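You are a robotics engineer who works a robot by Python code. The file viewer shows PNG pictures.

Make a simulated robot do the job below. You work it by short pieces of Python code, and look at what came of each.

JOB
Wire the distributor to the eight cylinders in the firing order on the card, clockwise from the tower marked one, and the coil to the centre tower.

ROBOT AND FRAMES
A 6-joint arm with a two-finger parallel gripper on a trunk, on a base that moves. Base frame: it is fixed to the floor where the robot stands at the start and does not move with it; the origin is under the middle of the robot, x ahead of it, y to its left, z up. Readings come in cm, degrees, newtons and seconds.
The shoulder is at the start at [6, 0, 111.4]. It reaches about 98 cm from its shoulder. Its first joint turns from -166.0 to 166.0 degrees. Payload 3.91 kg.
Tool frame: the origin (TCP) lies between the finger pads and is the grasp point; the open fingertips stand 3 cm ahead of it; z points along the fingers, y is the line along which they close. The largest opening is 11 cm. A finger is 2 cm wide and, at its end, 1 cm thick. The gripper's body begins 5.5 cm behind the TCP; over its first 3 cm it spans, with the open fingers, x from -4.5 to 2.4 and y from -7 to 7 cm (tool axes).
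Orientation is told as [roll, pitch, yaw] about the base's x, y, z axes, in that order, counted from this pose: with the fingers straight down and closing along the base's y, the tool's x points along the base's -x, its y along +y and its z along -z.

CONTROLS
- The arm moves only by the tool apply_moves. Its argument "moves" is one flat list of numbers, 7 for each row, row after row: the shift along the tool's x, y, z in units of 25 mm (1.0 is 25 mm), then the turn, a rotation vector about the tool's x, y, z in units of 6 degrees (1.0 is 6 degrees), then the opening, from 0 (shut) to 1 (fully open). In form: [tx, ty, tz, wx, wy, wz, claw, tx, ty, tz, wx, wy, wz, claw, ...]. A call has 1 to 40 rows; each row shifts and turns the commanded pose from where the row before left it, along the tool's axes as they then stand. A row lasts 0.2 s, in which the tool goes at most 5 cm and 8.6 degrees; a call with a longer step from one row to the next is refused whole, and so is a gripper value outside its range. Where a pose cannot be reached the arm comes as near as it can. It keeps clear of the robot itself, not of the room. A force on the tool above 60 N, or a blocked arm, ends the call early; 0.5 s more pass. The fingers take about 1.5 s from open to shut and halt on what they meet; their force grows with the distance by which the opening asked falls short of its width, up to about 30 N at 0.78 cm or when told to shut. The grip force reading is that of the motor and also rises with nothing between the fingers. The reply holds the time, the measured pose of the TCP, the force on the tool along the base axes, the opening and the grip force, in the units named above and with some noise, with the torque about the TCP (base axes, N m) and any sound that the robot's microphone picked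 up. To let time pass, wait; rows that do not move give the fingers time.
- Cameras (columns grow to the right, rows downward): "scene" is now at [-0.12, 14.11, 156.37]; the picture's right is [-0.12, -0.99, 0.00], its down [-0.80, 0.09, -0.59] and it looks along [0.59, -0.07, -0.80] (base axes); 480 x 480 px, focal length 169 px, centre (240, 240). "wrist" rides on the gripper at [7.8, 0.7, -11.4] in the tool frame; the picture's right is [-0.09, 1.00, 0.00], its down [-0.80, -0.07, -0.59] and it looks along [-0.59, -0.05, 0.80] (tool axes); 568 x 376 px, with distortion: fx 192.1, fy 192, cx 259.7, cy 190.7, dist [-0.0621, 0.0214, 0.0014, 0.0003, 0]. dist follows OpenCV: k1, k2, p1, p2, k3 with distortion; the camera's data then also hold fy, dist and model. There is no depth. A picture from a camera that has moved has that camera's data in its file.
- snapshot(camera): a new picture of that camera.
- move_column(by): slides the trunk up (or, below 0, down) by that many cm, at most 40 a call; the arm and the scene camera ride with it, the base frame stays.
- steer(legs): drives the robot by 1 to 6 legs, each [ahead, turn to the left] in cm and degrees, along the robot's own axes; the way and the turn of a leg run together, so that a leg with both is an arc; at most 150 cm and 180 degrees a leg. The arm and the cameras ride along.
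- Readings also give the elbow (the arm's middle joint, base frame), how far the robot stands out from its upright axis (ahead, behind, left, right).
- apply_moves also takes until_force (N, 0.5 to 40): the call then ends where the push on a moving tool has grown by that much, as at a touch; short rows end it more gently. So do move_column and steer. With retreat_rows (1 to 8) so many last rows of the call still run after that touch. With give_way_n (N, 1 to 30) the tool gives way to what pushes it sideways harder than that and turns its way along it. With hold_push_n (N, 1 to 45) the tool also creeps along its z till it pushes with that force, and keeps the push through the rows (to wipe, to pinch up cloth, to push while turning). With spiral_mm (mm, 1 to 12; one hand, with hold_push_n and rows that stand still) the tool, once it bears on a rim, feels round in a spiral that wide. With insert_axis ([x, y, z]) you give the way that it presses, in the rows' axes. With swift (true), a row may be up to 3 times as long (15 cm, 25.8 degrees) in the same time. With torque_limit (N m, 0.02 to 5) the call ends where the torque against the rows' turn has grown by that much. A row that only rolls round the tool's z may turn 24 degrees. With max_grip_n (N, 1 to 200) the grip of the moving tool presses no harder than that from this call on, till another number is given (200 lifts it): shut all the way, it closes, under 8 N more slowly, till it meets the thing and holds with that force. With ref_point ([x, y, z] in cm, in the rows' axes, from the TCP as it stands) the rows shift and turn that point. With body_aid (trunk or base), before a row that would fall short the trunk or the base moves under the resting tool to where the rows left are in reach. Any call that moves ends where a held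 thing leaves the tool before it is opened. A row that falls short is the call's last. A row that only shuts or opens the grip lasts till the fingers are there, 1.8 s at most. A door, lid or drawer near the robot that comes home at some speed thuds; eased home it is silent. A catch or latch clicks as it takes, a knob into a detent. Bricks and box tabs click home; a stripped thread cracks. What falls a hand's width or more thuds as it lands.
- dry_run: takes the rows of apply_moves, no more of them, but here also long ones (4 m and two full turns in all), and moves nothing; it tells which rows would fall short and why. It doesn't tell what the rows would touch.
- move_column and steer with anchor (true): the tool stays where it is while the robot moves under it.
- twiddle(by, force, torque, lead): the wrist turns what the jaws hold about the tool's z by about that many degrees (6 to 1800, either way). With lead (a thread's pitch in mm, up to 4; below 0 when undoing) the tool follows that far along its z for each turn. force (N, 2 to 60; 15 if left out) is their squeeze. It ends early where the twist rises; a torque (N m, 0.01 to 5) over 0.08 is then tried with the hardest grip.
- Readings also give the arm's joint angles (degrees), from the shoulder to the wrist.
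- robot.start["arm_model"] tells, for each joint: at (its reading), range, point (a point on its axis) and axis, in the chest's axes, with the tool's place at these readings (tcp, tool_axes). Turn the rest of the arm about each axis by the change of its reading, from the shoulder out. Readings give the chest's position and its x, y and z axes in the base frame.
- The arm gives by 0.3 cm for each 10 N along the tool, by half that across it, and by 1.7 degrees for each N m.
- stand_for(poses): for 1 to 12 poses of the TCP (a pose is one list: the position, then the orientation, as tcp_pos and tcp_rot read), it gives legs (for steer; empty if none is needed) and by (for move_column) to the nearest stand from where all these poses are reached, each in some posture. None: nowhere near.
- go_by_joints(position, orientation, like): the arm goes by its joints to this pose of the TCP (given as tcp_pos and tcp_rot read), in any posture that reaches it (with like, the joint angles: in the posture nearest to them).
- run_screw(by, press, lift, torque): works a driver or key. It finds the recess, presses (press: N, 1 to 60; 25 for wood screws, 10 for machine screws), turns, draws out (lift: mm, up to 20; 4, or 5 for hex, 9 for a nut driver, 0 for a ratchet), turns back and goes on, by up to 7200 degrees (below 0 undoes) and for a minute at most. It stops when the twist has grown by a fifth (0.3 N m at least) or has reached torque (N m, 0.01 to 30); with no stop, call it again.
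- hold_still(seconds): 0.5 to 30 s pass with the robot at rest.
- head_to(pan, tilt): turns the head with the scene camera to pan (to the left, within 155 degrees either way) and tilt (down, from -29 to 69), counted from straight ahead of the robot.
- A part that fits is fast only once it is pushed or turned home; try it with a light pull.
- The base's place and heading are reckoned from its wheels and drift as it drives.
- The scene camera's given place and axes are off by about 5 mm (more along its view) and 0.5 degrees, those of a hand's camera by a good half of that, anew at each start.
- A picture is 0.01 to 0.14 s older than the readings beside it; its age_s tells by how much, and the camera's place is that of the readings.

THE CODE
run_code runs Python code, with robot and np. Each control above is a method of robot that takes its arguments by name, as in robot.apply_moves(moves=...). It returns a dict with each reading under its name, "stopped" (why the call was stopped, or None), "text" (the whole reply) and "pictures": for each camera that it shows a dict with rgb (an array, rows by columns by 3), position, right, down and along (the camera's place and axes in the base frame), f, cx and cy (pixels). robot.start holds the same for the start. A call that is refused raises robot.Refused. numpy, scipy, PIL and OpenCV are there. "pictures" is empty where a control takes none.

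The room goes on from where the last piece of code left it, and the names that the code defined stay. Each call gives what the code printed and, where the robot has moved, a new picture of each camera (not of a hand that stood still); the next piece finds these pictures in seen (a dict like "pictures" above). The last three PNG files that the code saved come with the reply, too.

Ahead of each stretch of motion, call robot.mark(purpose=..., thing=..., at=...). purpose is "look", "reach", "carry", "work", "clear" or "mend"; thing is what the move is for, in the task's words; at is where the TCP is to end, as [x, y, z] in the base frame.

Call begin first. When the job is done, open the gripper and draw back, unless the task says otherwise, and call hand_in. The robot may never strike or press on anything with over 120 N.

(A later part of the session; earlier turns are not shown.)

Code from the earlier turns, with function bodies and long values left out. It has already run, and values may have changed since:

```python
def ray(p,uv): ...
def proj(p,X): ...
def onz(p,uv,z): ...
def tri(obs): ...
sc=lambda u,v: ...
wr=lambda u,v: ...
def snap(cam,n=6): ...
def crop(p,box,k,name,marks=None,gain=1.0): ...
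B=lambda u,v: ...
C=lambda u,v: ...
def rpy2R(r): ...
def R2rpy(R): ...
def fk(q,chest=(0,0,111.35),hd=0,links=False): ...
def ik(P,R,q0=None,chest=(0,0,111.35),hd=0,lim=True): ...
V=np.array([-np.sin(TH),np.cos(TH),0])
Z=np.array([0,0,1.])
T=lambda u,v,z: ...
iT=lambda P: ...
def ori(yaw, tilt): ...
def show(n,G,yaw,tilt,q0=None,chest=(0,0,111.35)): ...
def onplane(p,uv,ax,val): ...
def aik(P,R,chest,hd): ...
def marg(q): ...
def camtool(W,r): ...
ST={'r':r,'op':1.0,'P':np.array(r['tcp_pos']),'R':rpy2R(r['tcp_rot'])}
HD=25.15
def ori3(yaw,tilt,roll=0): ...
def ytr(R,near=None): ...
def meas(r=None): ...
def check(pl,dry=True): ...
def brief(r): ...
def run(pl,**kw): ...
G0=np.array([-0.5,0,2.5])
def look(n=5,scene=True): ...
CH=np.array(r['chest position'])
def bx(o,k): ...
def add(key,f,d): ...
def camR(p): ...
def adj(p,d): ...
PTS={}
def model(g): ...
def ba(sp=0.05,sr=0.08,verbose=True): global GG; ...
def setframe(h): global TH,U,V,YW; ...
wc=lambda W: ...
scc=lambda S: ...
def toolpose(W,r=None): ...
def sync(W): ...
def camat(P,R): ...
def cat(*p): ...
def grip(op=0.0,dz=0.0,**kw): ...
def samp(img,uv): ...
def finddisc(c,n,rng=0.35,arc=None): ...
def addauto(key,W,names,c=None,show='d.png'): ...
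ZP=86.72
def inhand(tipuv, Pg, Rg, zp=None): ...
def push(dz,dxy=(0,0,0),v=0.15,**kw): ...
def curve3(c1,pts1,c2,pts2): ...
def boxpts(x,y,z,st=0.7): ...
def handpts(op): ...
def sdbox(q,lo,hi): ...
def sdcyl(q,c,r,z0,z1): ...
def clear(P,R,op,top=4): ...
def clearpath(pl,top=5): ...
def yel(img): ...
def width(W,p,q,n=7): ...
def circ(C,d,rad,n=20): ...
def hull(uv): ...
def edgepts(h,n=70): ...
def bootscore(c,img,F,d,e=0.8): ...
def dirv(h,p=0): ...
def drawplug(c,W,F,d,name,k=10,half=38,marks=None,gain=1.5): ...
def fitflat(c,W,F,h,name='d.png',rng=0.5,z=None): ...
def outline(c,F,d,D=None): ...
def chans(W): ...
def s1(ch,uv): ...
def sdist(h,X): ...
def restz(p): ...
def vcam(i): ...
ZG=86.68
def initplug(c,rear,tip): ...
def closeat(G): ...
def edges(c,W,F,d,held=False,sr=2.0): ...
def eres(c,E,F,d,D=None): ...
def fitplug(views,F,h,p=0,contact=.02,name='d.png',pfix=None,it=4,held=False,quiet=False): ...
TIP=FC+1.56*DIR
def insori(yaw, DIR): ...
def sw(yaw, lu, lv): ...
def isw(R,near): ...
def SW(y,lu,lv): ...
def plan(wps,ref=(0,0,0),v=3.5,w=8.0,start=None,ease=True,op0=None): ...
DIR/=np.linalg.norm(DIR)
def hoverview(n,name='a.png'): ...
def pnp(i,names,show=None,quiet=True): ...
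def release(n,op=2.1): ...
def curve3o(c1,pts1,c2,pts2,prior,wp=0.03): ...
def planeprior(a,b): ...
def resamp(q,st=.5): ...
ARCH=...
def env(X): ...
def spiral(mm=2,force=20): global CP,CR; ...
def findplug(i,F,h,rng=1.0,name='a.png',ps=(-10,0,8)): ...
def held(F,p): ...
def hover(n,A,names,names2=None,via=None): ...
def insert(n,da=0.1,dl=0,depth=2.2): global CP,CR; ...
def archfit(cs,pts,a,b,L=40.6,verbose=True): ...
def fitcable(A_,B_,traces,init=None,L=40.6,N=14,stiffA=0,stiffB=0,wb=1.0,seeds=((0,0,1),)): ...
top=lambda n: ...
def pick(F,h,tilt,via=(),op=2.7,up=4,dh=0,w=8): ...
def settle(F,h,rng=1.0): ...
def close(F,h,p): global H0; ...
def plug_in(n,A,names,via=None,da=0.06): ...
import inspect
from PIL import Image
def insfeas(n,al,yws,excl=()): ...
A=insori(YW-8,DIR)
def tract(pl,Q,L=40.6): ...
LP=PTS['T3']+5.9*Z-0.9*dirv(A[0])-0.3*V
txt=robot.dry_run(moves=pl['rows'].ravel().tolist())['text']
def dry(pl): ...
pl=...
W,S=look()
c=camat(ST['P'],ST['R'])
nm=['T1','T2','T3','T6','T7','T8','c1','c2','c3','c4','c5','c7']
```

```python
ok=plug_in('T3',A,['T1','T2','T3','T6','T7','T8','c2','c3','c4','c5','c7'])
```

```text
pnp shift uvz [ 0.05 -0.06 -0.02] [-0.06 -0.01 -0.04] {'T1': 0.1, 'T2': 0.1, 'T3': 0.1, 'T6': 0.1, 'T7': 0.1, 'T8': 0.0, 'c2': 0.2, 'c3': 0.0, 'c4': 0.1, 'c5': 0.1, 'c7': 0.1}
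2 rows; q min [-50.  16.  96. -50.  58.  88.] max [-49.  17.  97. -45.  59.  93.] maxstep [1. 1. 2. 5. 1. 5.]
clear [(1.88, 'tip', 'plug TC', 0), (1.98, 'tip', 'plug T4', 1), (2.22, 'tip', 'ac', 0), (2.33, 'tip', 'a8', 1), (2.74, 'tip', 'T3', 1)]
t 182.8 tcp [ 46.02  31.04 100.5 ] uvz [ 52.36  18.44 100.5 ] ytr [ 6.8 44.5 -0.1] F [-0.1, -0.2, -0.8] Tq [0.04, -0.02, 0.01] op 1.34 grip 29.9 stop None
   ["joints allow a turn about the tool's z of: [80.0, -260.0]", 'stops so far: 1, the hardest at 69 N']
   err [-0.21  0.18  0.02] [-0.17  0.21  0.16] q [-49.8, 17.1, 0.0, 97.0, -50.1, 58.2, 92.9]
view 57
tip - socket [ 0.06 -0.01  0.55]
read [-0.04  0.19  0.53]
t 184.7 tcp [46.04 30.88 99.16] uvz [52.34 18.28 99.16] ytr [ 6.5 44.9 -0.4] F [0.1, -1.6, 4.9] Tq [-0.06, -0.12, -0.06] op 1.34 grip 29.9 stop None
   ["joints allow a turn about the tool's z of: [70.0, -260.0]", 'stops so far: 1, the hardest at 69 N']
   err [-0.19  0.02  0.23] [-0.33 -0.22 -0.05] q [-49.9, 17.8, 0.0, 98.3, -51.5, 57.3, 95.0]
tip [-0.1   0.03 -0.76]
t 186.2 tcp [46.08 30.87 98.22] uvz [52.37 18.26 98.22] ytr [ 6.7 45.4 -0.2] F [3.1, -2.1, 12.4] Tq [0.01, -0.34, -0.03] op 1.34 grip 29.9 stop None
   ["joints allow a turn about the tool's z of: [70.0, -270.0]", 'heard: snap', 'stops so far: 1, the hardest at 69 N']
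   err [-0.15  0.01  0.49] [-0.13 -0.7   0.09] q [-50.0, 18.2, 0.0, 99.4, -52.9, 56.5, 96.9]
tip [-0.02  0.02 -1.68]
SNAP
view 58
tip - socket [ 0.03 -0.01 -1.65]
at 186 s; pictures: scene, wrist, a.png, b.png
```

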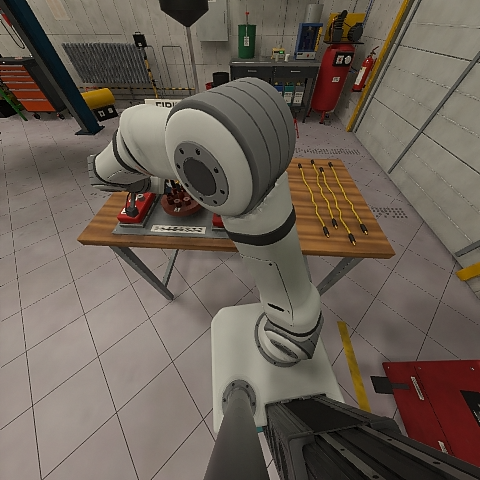

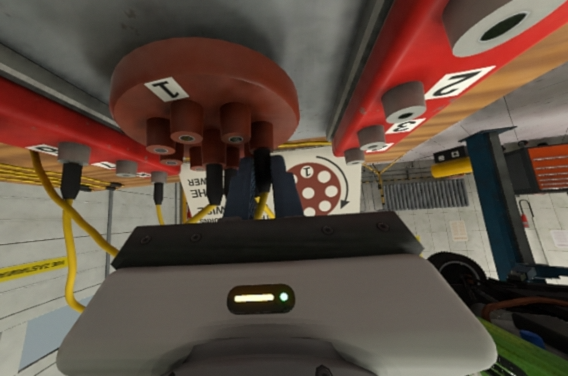

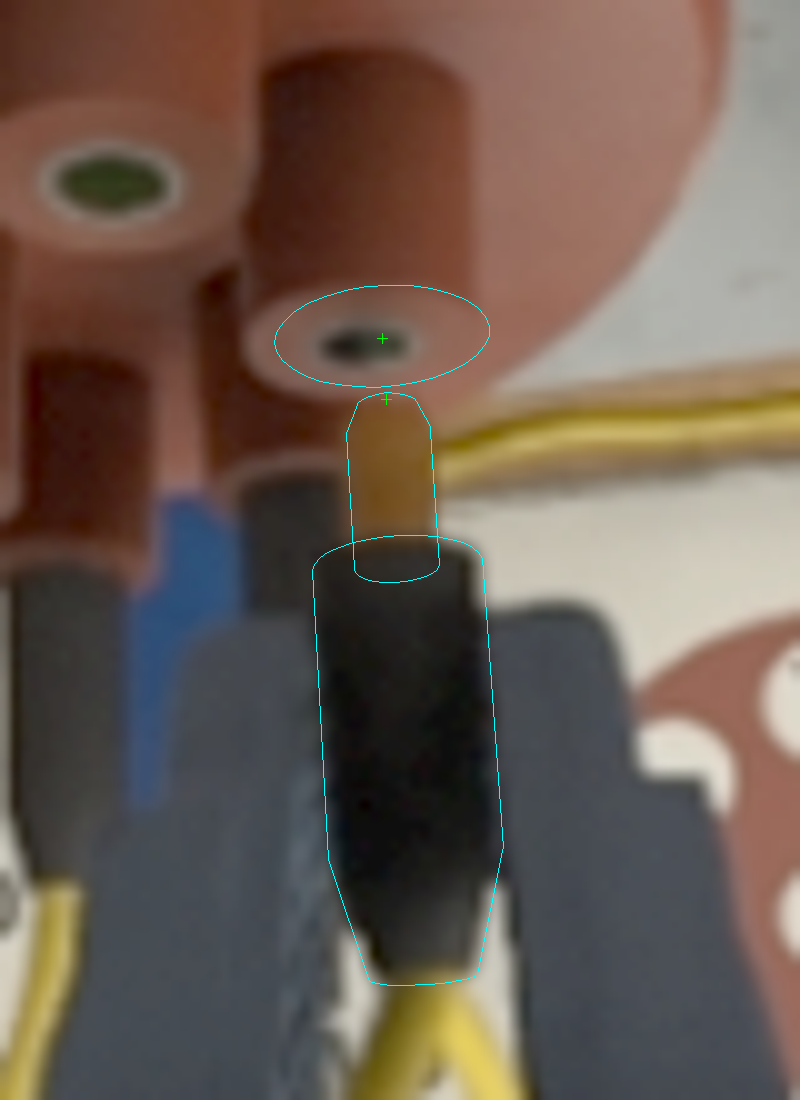

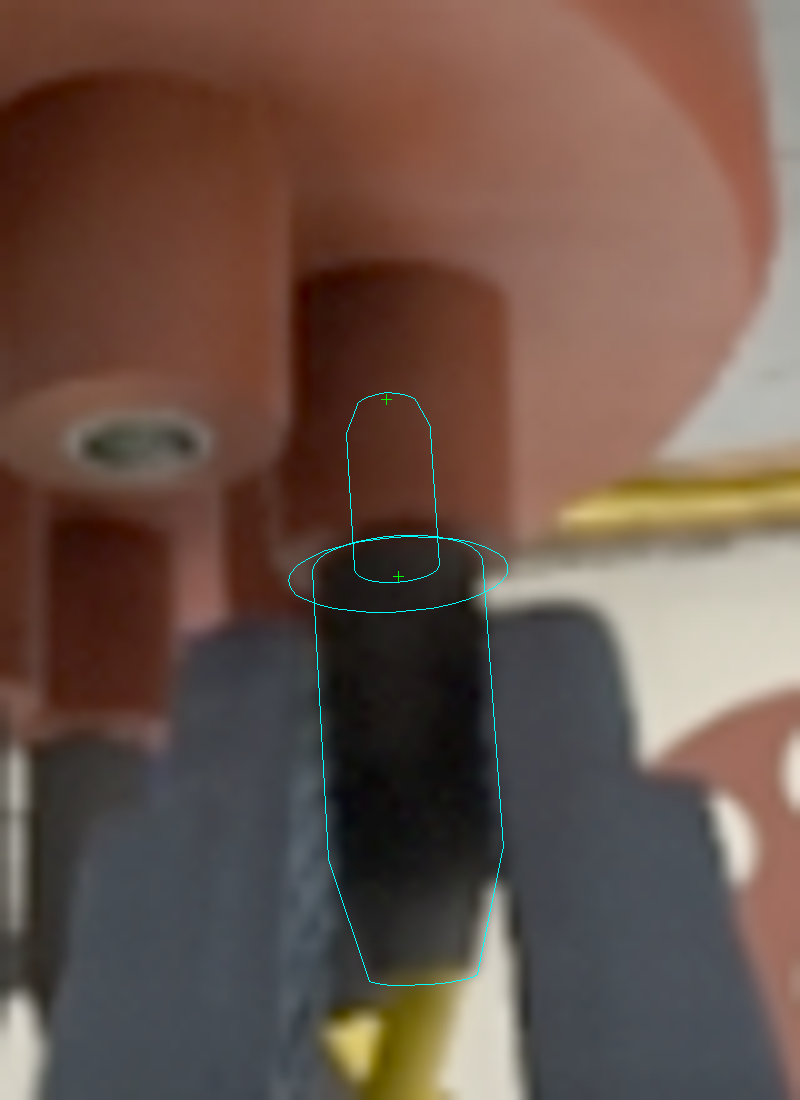

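```python
release('T3')
g=ST['P']+ST['R']@G0
pl=plan([(g-4*ST['R'][:,2]+[0,0,.2],(A[0],A[1]-3),2.1),(T(44,14,103),(18,24),2.4),(T(43,-4,104),(58,2),2.7),(T(51.5,-17,97),(100,-4),2.7)],ref=G0,v=4,w=8)
check(pl,False);clearpath(pl,5)
if dry(pl):
    robot.mark(purpose='reach',thing='free plug of the lead from the third tower',at=T(53,-15,89.2).tolist())
    r=run(pl);W,S=look();sync(W)
    Image.fromarray(W['rgb']).resize((1136,752),Image.LANCZOS).save('a.png')
    crop(S,(120,90,300,250),5,'b.png')
```

```text
t 186.9 tcp [46.23 31.06 98.35] uvz [52.57 18.4  98.35] ytr [ 6.5 44.8 -0.1] F [-0.6, -0.4, 0.3] Tq [0.03, 0.0, 0.01] op 2.11 grip 0.2 stop None
   ["joints allow a turn about the tool's z of: [70.0, -260.0]", 'stops so far: 1, the hardest at 69 N']
   err [0.   0.2  0.07] [-0.06 -0.08 -0.07] q [-49.9, 18.3, 0.0, 98.9, -51.8, 56.5, 96.2]
17 rows; q min [-52. -10.  96. -49.  58. -73.] max [ -1.  17. 112.   1.  78.  94.] maxstep [ 5.  5.  2.  9.  3. 13.]
clear [(0.25, 'tip', 'plug T3', 0), (0.66, 'tip', 'lead T3', 0), (2.1, 'tip', 'plug TC', 0), (2.11, 'tip', 'T2', 0), (2.28, 'finger', 'lead T3', 0)]
every row is in reach
t 190.6 tcp [54.02 -3.79 99.47] uvz [ 51.32 -17.28  99.47] ytr [100.1  -4.1   0.2] F [0.4, -0.3, 0.3] Tq [0.0, 0.0, -0.01] op 2.63 grip 0.1 stop None
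   ["joints allow a turn about the tool's z of: [240.0, -100.0]", 'stops so far: 1, the hardest at 69 N']
   err [-0.16 -0.   -0.06] [-0.13  0.18  0.09] q [-0.9, -0.6, 0.0, 111.5, -4.2, 70.4, -72.6]
view 59
at 191 s; pictures: scene, wrist, a.png, b.png
```

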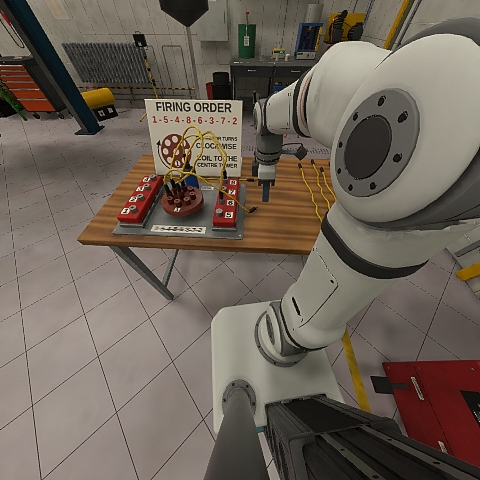

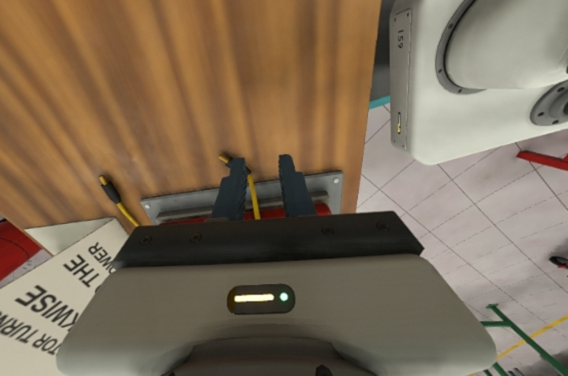

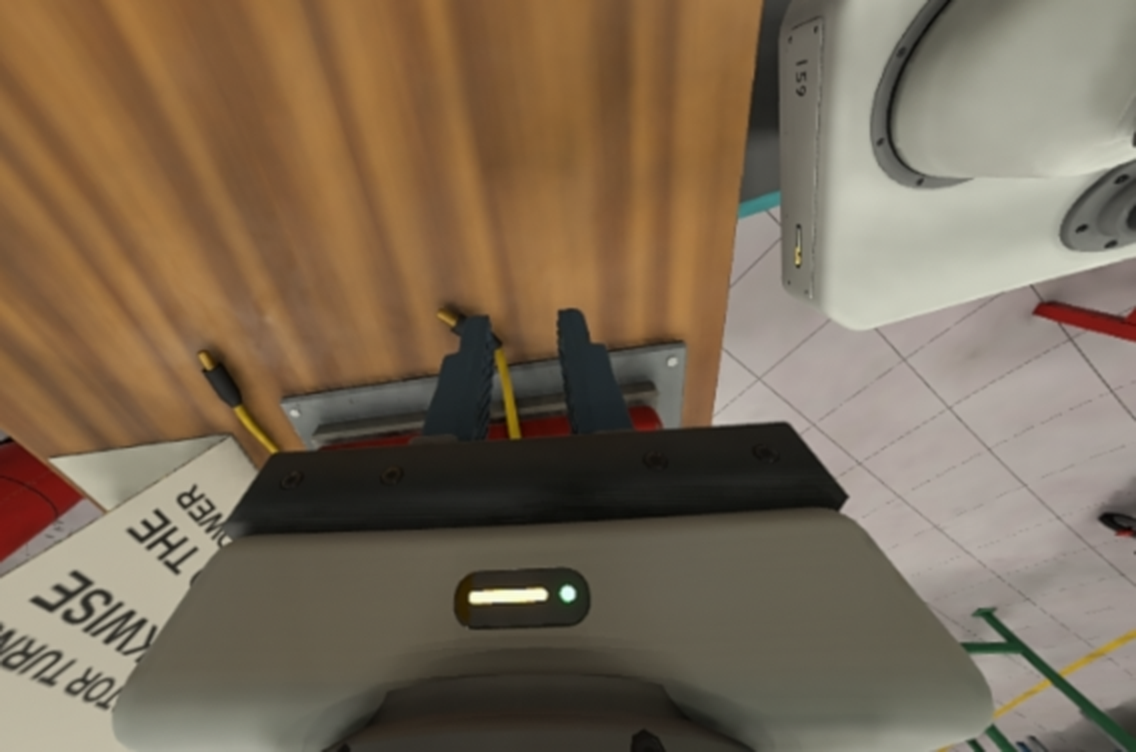

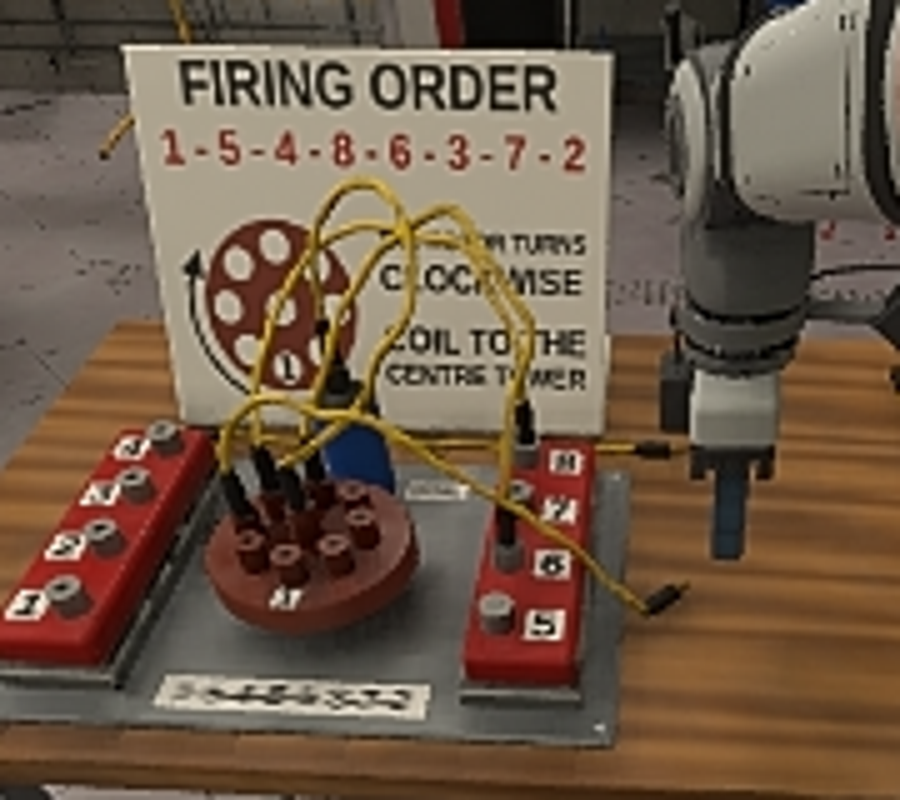

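```python
cs=scc(S);cw=camat(ST['P'],ST['R'])
crop(W,(205,135,285,225),10,'a.png',gain=1.5)
crop(S,(225,190,270,225),22,'b.png',gain=1.3)
for nmm,a,b in [('tip',(219.5,155.3),(257.3,207.0)),('rear',(249,173),(249.0,211.3))]:
    X,e=tri([(cw,a),(cs,b)]);print(nmm,iT(X),e,iT(onz(cw,a,ZP)),iT(onz(cs,b,ZP)))
```

```text
tip [ 57.49 -15.52  86.86] [0.02, 0.02] [ 57.53 -15.46  86.72] [ 57.62 -15.55  86.72]
rear [ 54.05 -12.29  87.38] [0.17, 0.17] [ 54.06 -12.13  86.72] [ 54.89 -12.17  86.72]
at 191 s; pictures: a.png, b.png
```

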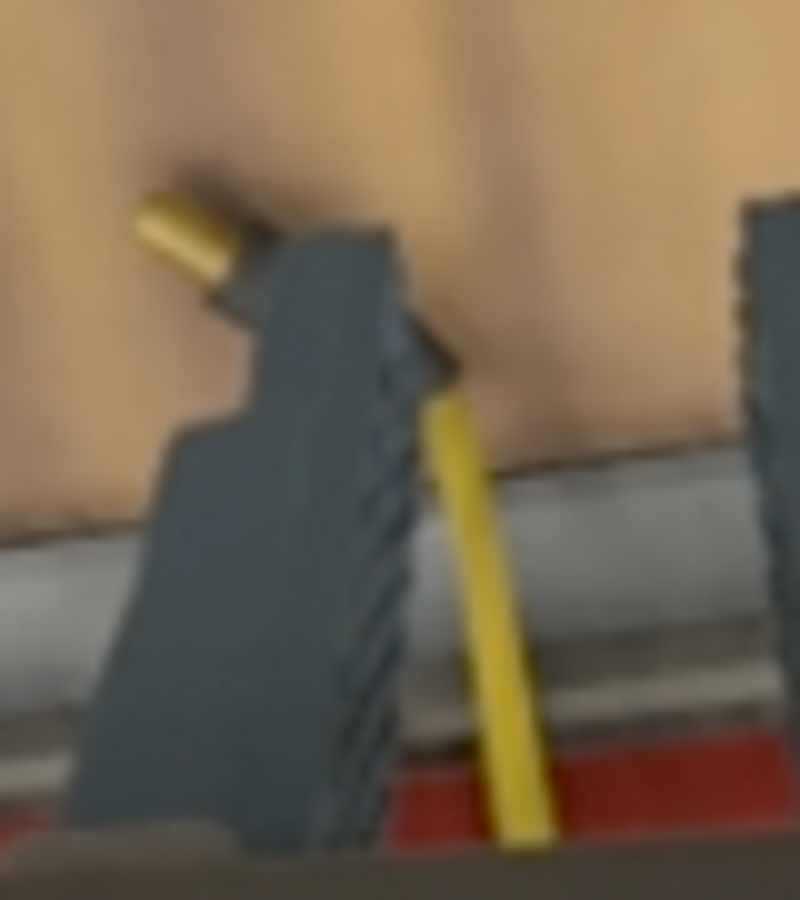

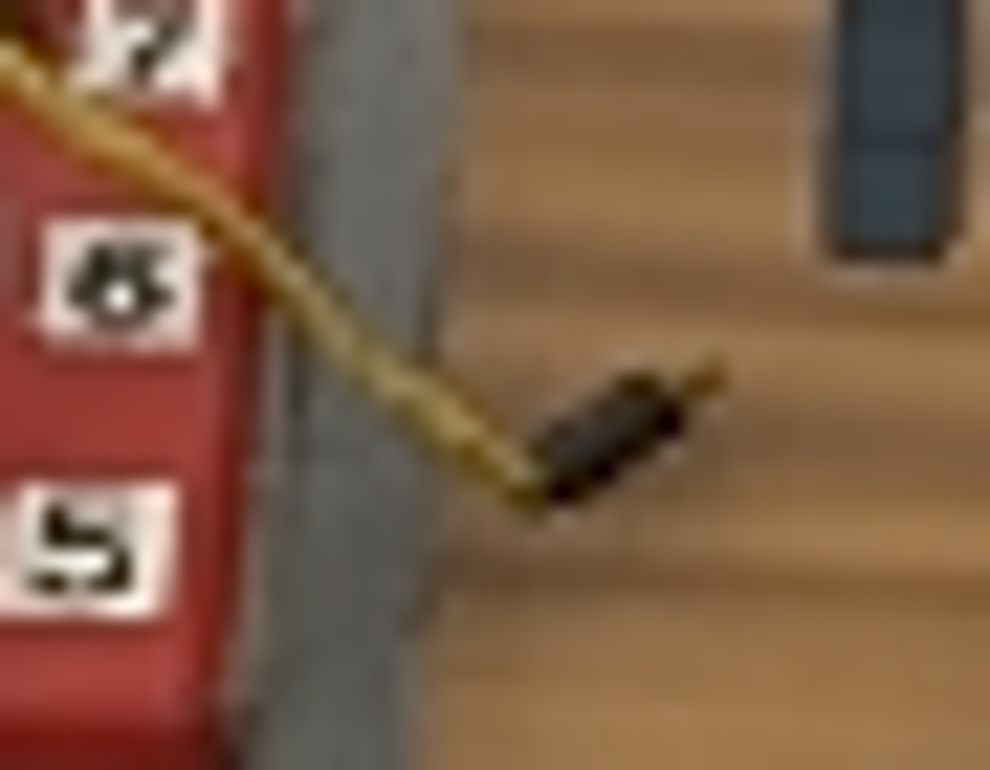

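```python
tipp=T(57.52,-15.48,ZP);h=YW-44.0;F=tipp-1.56*dirv(h)
G=F-1.92*dirv(h);G[2]=ZG+.12;print(iT(G))
for dh in (0,-8,-15):
  for t in (18,22,25):
    R=ori3(h+dh+180,-t);print(dh,t,clear(G-R@G0,R,2.4,5))
c=camat(ST['P'],ST['R']);drawplug(c,W,F,dirv(h),'a.png',gain=1.6)
```

```text
[ 55.02 -13.06  86.8 ]
0 18 [(0.27, 'tip', 'table'), (0.64, 'tip', 'plate'), (0.9, 'body', 'a6'), (1.0, 'body', 'plug c6'), (1.17, 'body', 'bankR')]
0 22 [(0.24, 'tip', 'table'), (0.44, 'body', 'plug c6'), (0.6, 'tip', 'plate'), (0.72, 'body', 'bankR'), (0.73, 'body', 'a6')]
0 25 [(0.23, 'tip', 'table'), (0.36, 'body', 'bankR'), (0.39, 'body', 'plug c6'), (0.44, 'body', 'c6'), (0.56, 'tip', 'plate')]
-8 18 [(0.27, 'tip', 'table'), (0.8, 'tip', 'plate'), (1.17, 'body', 'bankR'), (1.31, 'body', 'a6'), (1.46, 'body', 'plug c6')]
-8 22 [(0.24, 'tip', 'table'), (0.54, 'body', 'plug c6'), (0.6, 'body', 'a6'), (0.72, 'body', 'bankR'), (0.73, 'tip', 'plate')]
-8 25 [(-0.0, 'body', 'plug c6'), (0.16, 'body', 'a6'), (0.23, 'tip', 'table'), (0.36, 'body', 'bankR'), (0.68, 'tip', 'plate')]
-15 18 [(0.27, 'tip', 'table'), (0.94, 'tip', 'plate'), (1.17, 'body', 'bankR'), (1.49, 'wrist', 'a6'), (1.74, 'finger', 'plate')]
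-15 22 [(0.24, 'tip', 'table'), (0.72, 'body', 'bankR'), (0.88, 'tip', 'plate'), (1.03, 'wrist', 'a6'), (1.12, 'body', 'plug c6')]
-15 25 [(0.23, 'tip', 'table'), (0.36, 'body', 'bankR'), (0.36, 'body', 'plug c6'), (0.64, 'body', 'a6'), (0.67, 'wrist', 'a6')]
at 191 s; pictures: a.png
```

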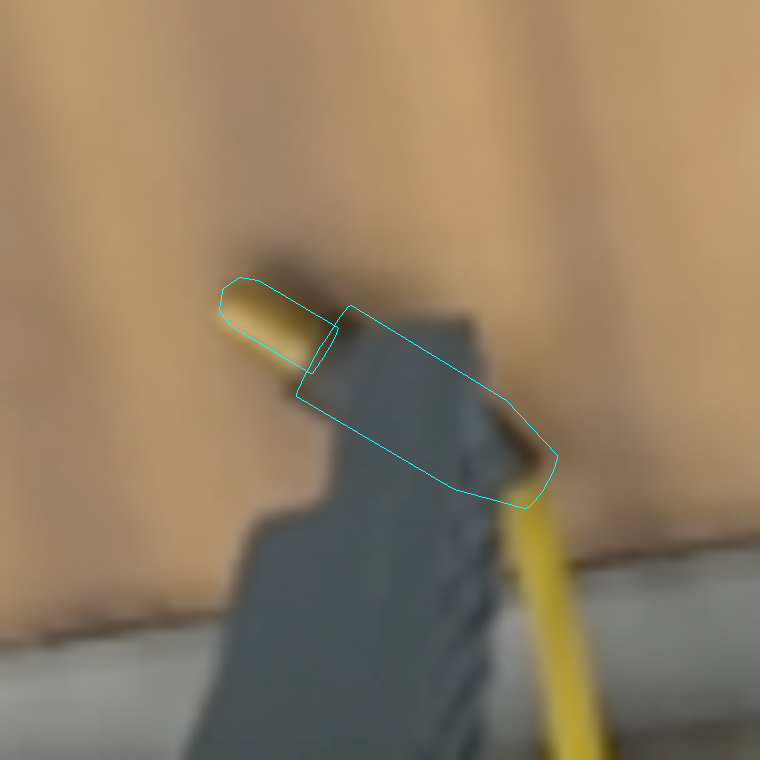

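```python
y=h-3+180
pl=plan([(G+[0,0,4]-0.3*V,(y-4,-14),2.5),(G,(y,-22),2.5)],ref=G0,v=3.5,w=8);check(pl,False);clearpath(pl)
robot.mark(purpose='reach',thing='free plug of the lead from the third tower',at=pl['ps'][-1][0].tolist())
r=run(pl)
if not r['stopped']: F,h,p=settle(F,h)
```

```text
9 rows; q min [ -14.    0.  109.  -29.   47. -100.] max [ -1.   7. 122.  -4.  70. -76.] maxstep [3. 1. 4. 7. 6. 6.]
clear [(0.22, 'body', 'plug c6', 8), (0.24, 'tip', 'table', 8), (0.36, 'body', 'a6', 8), (0.62, 'tip', 'plate', 8), (0.72, 'body', 'bankR', 8)]
t 192.8 tcp [56.15  1.16 89.23] uvz [ 54.63 -13.03  89.23] ytr [147.7 -21.9   0.1] F [-0.1, -0.1, 0.9] Tq [-0.04, 0.03, 0.0] op 2.53 grip 0.1 stop None
   ["joints allow a turn about the tool's z of: [260.0, -80.0]", 'stops so far: 1, the hardest at 69 N']
   err [ 0.02 -0.32 -0.08] [-0.02  0.13  0.06] q [-13.6, 7.3, 0.0, 122.0, -28.8, 47.1, -89.6]
view 60
plug front [ 56.55 -14.47  86.71] heading from u -42.9 pitch 0.7 above rest -0.01 rms 0.415 [78]
G0 [ 54.92 -13.24  86.73] wanted [ 55.14 -13.17  86.71]
at 193 s; pictures: scene, wrist, a.png
```

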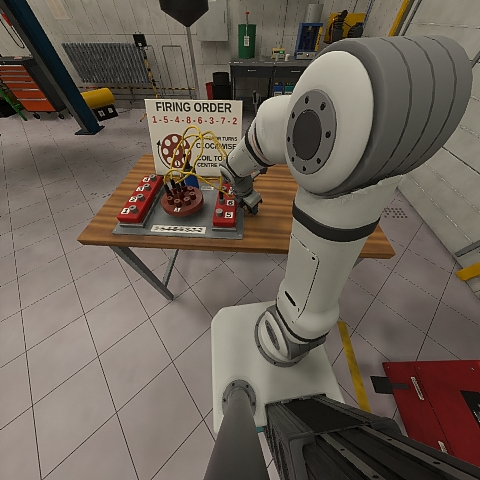

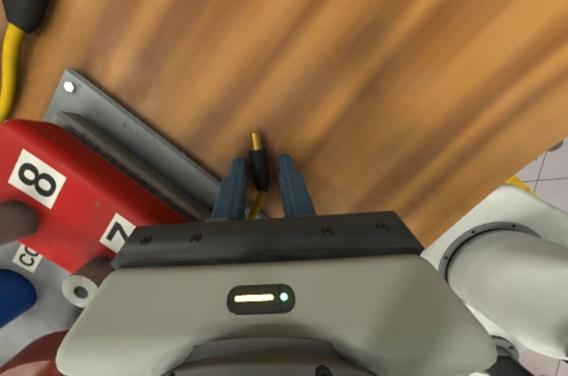

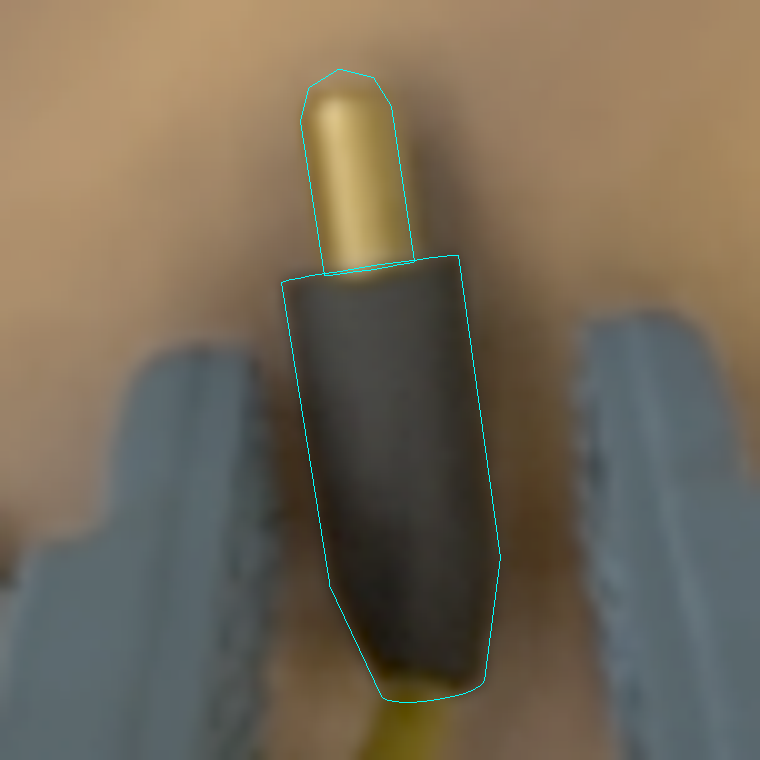

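```python
c,Wv=vcam(-1)
for p0 in (-12,0,12,20):
    F_,h_,p_,Es=fitplug([(c,Wv)],np.r_[F[:2],restz(p0)],h,p0,name=None,pfix=p0 if False else None)
W=snap('wrist',10);S=snap('scene',10)
crop(W,(232,120,288,205),12,'a.png',gain=1.6)
crop(S,(230,185,275,225),20,'b.png',gain=1.5,marks=proj(scc(S),[F+1.56*dirv(h),F,F-3.2*dirv(h)]))
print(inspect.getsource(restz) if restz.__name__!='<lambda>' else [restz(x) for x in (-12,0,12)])
```

```text
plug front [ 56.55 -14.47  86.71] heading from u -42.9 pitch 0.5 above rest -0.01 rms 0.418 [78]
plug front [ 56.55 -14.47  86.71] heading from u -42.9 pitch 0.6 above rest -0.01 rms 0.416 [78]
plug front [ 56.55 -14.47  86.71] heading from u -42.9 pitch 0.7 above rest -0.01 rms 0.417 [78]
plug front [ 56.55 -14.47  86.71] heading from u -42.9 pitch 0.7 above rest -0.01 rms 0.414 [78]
at 193 s; pictures: a.png, b.png
```

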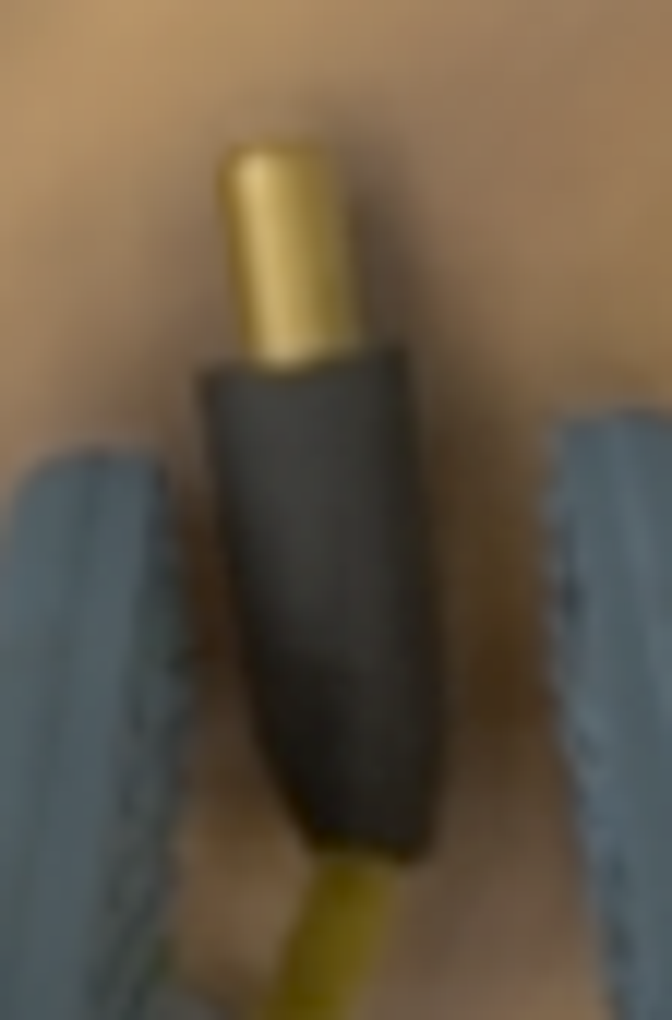

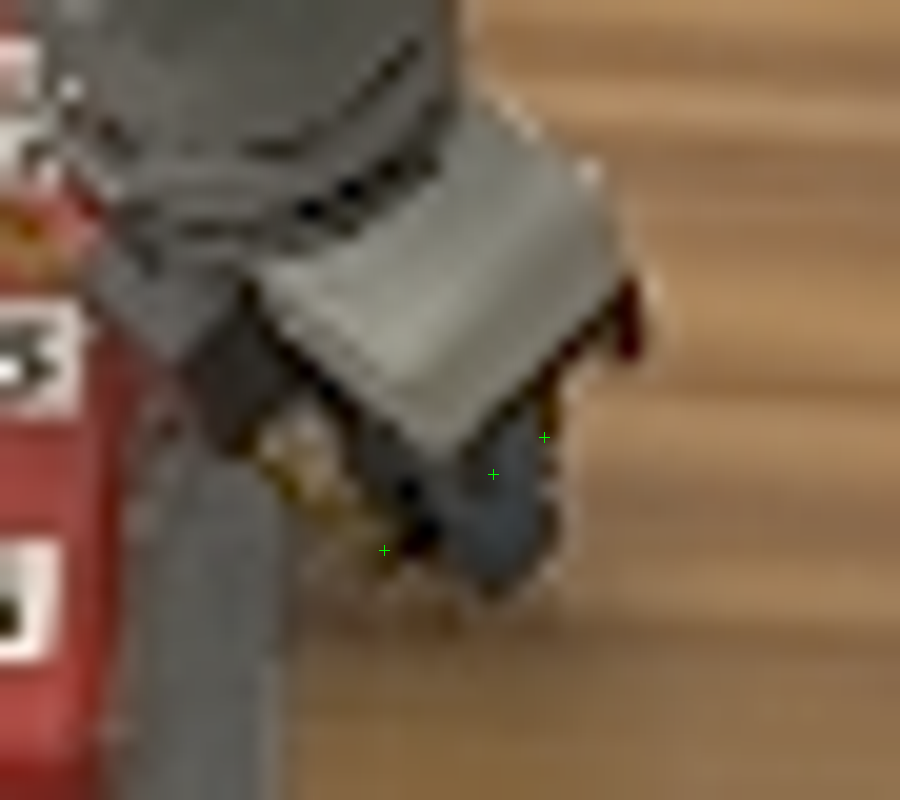

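```python
print(close(F,h,0))
for yw in (-30,-33,-36):
    A=insori(YW+yw,DIR);R=ori3(*A);P=PTS['c4']-1.7*Z-R@TIP;print(A,clear(P,R,1.3,5),aik(P,R,CH,HD))
```

```text
t 193.4 tcp [56.26  1.49 89.35] uvz [ 54.82 -12.74  89.35] ytr [147.7 -21.8   0.1] F [0.1, 1.1, 0.3] Tq [0.01, 0.0, 0.01] op 1.36 grip 30.2 stop None
   ["joints allow a turn about the tool's z of: [260.0, -80.0]", 'stops so far: 1, the hardest at 69 N']
   err [-0.03  0.08  0.14] [0.02 0.06 0.04] q [-13.7, 7.5, 0.0, 121.6, -28.7, 47.3, -89.8]
view 61
held shift [ 0.08 -0.02] FC [ 1.37 -0.02  3.34] DIR [0.93 0.   0.37] alpha 68.1 face beyond finger corner 0.51 axis over low corner 0.47
True
(-15.4, np.float64(68.1485857399492), np.float64(-2.9058422363694547e-13)) [(0.37, 'tip', 'c4'), (1.24, 'cam', 'bankL'), (1.96, 'finger', 'c3'), (2.24, 'finger', 'c4'), (2.34, 'tip', 'c3')] [-50.89  55.64  47.98 -68.41  86.27 103.18]
(-18.4, np.float64(68.14858573994853), np.float64(-6.213986295424387e-13)) [(0.37, 'tip', 'c4'), (1.95, 'cam', 'bankL'), (1.97, 'finger', 'c3'), (2.24, 'finger', 'c4'), (2.35, 'tip', 'c3')] [-50.84  58.51  42.34 -67.73  89.99 101.69]
(-21.4, np.float64(68.14858573995414), np.float64(1.2909012735555815e-12)) [(0.37, 'tip', 'c4'), (1.99, 'finger', 'c3'), (2.24, 'finger', 'c4'), (2.36, 'tip', 'bankL'), (2.37, 'tip', 'c3')] [-50.75  61.96  35.49 -67.34  93.94  99.64]
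at 193 s; pictures: scene, wrist, a.png
```

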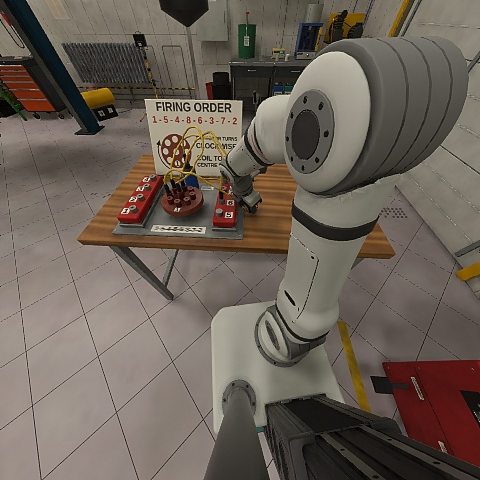

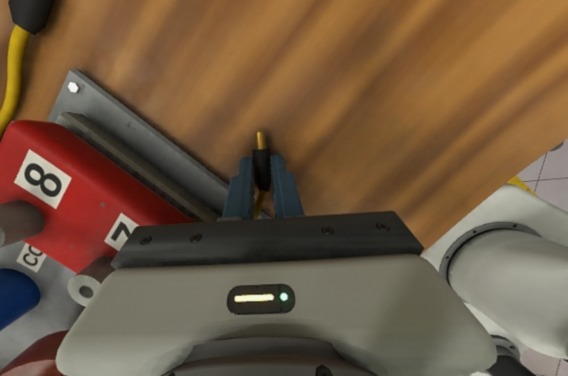

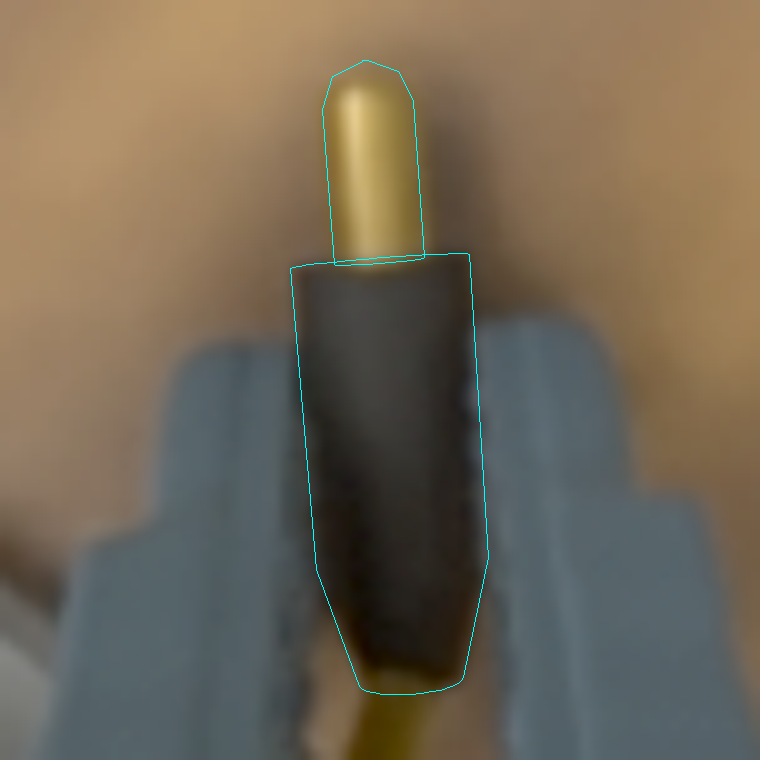

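```python
A=insori(YW-32,DIR)
LP=PTS['c4']+6.8*Z-1.3*dirv(A[0])
pl=plan([(T(54.2,-13.6,92),(144,-15)),(T(48,-11,104),(112,-2)),(T(41.5,2,109.5),(62,14)),(T(42.5,20,109.5),(14,34)),(T(54,32,106),(-11,45)),(LP,(A[0],50,0))],ref=G0,v=4.0,w=8.2)
check(pl,False);clearpath(pl,6)
if dry(pl):
    robot.mark(purpose='carry',thing='plug of the third tower lead to cylinder 4',at=(PTS['c4']+0.55*Z-ori3(*A)@TIP).tolist())
    r=run(pl);W,S=look();sync(W)
    c=camat(ST['P'],ST['R'])
    nm=['T1','T2','T6','T7','T8','c1','c2','c3','c4','c5','c7']
    crop(W,(60,0,370,230),4,'a.png',marks=proj(c,[PTS[n] for n in nm]),gain=1.4)
    crop(S,(100,90,280,250),5,'b.png')
```

```text
28 rows; q min [ -60.  -13.   22.  -50.   51. -100.] max [ -9.  60. 119.   4.  97.  89.] maxstep [ 5.  9. 13.  8.  8. 14.]
clear [(0.71, 'body', 'a6', 0), (1.6, 'body', 'plug c6', 0), (1.87, 'tip', 'plate', 0), (2.17, 'tip', 'table', 0), (2.29, 'body', 'c6', 0), (2.89, 'wrist', 'a6', 0)]
every row is in reach
t 199.6 tcp [ 53.53  45.58 101.96] uvz [ 63.29  30.61 101.96] ytr [-17.2  50.1   0. ] F [0.0, -0.2, -0.6] Tq [-0.03, 0.0, -0.02] op 1.36 grip 29.9 stop None
   ["joints allow a turn about the tool's z of: [80.0, -250.0]", 'stops so far: 1, the hardest at 69 N']
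   err [ 0.14 -0.04 -0.06] [-0.03 -0.1   0.2 ] q [-49.1, 59.6, 0.0, 23.1, -50.5, 95.8, 85.3]
view 62
at 200 s; pictures: scene, wrist, a.png, b.png
```

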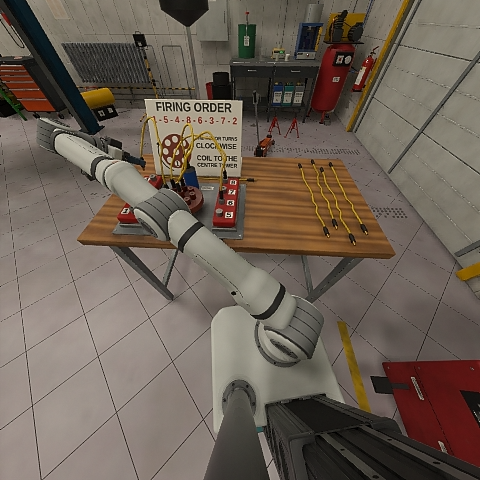

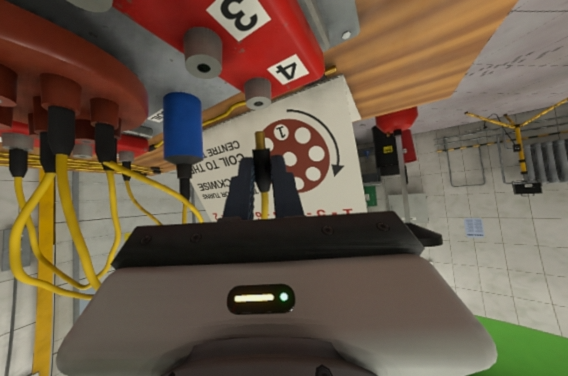

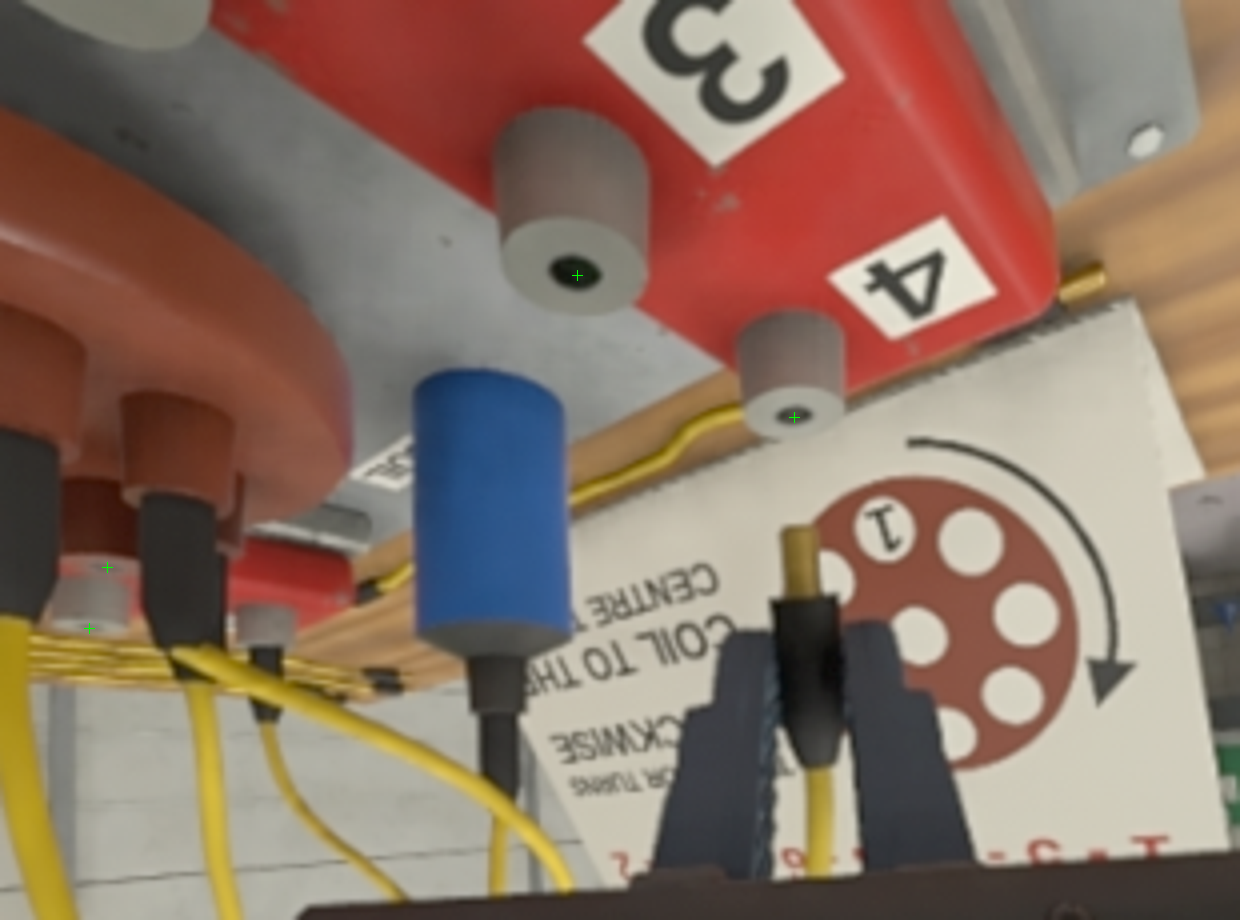

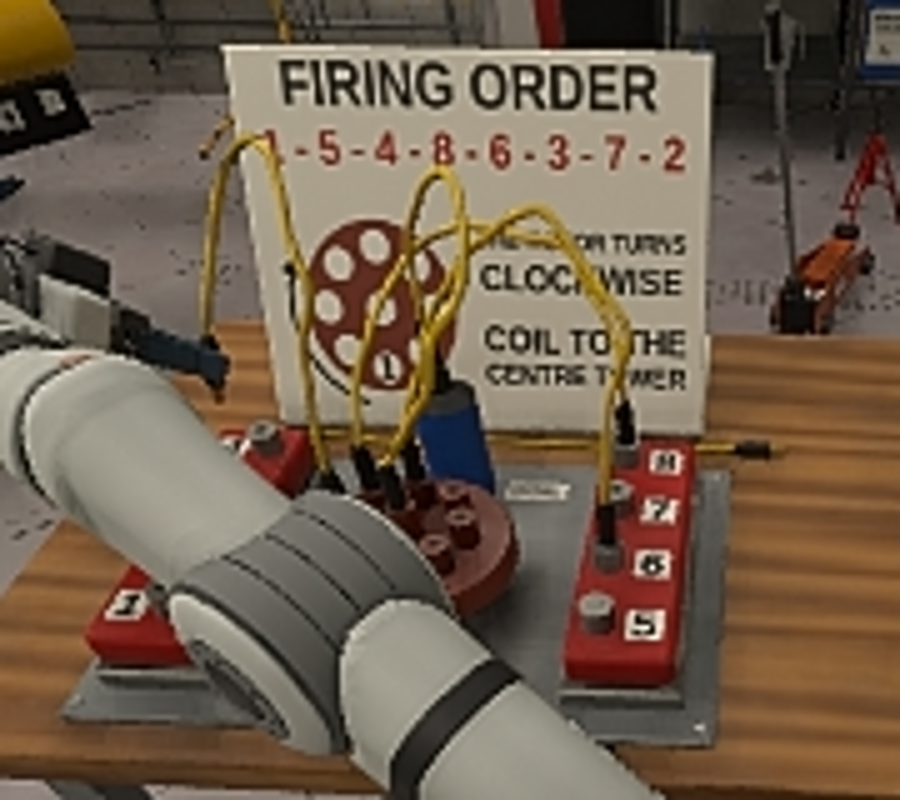

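```python
def plug_in(n,A,names,via=None,da=0.06,minclear=0.6):
    ST['P'],ST['R']=pnp(-1,names)
    X=PTS[n]+da*dirv(A[0])
    pl=plan((via or [])+[(X+[0,0,0.55],A)],ref=TIP,v=2.0,w=5);check(pl,False);clearpath(pl)
    hard=[x for (P,R) in pl['ps'] for x in clear(P,R,1.35,10) if not (x[2] in ARCH or x[2].startswith('lead'))]
    if min(hard)[0]<minclear: print('TIGHT',min(hard));return False
    r=run(pl)
    if r['stopped']: return False
    W,S=look(2,scene=False);hoverview(n,'a.png')
    Pm,Rm=toolpose(W,r);dv=iT(Pm+Rm@TIP-PTS[n]);print('read',dv)
    if np.hypot(*dv[:2])>0.36: print('HOLD');return False
    r,ok=insert(n,da);print('SNAP' if ok else 'NO SNAP')
    W,S=look(3,scene=True);sync(W);hoverview(n,'b.png');crop(S,(100,90,280,250),5,'c.png');return ok
ok=plug_in('c4',A,['c3','c4'])
```

```text
pnp shift uvz [ 0.05 -0.01  0.01] [-0.   -0.01 -0.01] {'c3': 0.0, 'c4': 0.1}
6 rows; q min [-51.  57.  26. -68.  90.  87.] max [-49.  59.  42. -52.  94.  99.] maxstep [1. 1. 5. 4. 2. 3.]
clear [(2.21, 'cam', 'bankL', 5), (2.62, 'tip', 'c4', 5), (4.03, 'finger', 'c3', 5), (4.03, 'finger', 'c4', 5), (4.13, 'tip', 'c3', 5)]
t 201.7 tcp [54.21 45.46 98.6 ] uvz [63.92 30.33 98.6 ] ytr [-17.8  68.2   0. ] F [-0.8, -0.3, 0.2] Tq [-0.01, 0.0, 0.0] op 1.36 grip 29.9 stop None
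   ["joints allow a turn about the tool's z of: [70.0, -270.0]", 'stops so far: 1, the hardest at 69 N']
   err [-0.13  0.15 -0.02] [ 0.02 -0.06 -0.41] q [-51.1, 57.3, 0.0, 41.3, -67.9, 90.4, 99.5]
view 63
tip - socket [ 0.05 -0.03  0.55]
read [-0.1   0.11  0.55]
t 203.2 tcp [54.22 45.31 97.32] uvz [63.89 30.18 97.32] ytr [-17.5  68.6   0.3] F [-0.1, 0.6, 5.7] Tq [-0.04, -0.14, 0.05] op 1.36 grip 30.0 stop None
   ["joints allow a turn about the tool's z of: [70.0, -270.0]", 'stops so far: 1, the hardest at 69 N']
   err [-0.12  0.    0.25] [ 0.11 -0.51 -0.15] q [-51.0, 57.7, 0.0, 42.9, -68.2, 89.6, 101.4]
tip [-0.03 -0.   -0.73]
t 204.7 tcp [54.21 45.4  96.38] uvz [63.9  30.27 96.38] ytr [-17.5  69.1   0.5] F [1.6, 2.3, 12.3] Tq [-0.07, -0.38, 0.06] op 1.36 grip 29.9 stop None
   ["joints allow a turn about the tool's z of: [70.0, -270.0]", 'heard: snap', 'stops so far: 1, the hardest at 69 N']
   err [-0.13  0.09  0.51] [ 0.19 -1.06 -0.1 ] q [-51.1, 57.8, 0.0, 44.2, -68.8, 89.1, 103.0]
tip [ 0.02  0.08 -1.65]
SNAP
view 64
tip - socket [ 0.06  0.03 -1.55]
at 205 s; pictures: scene, wrist, a.png, b.png, c.png
```

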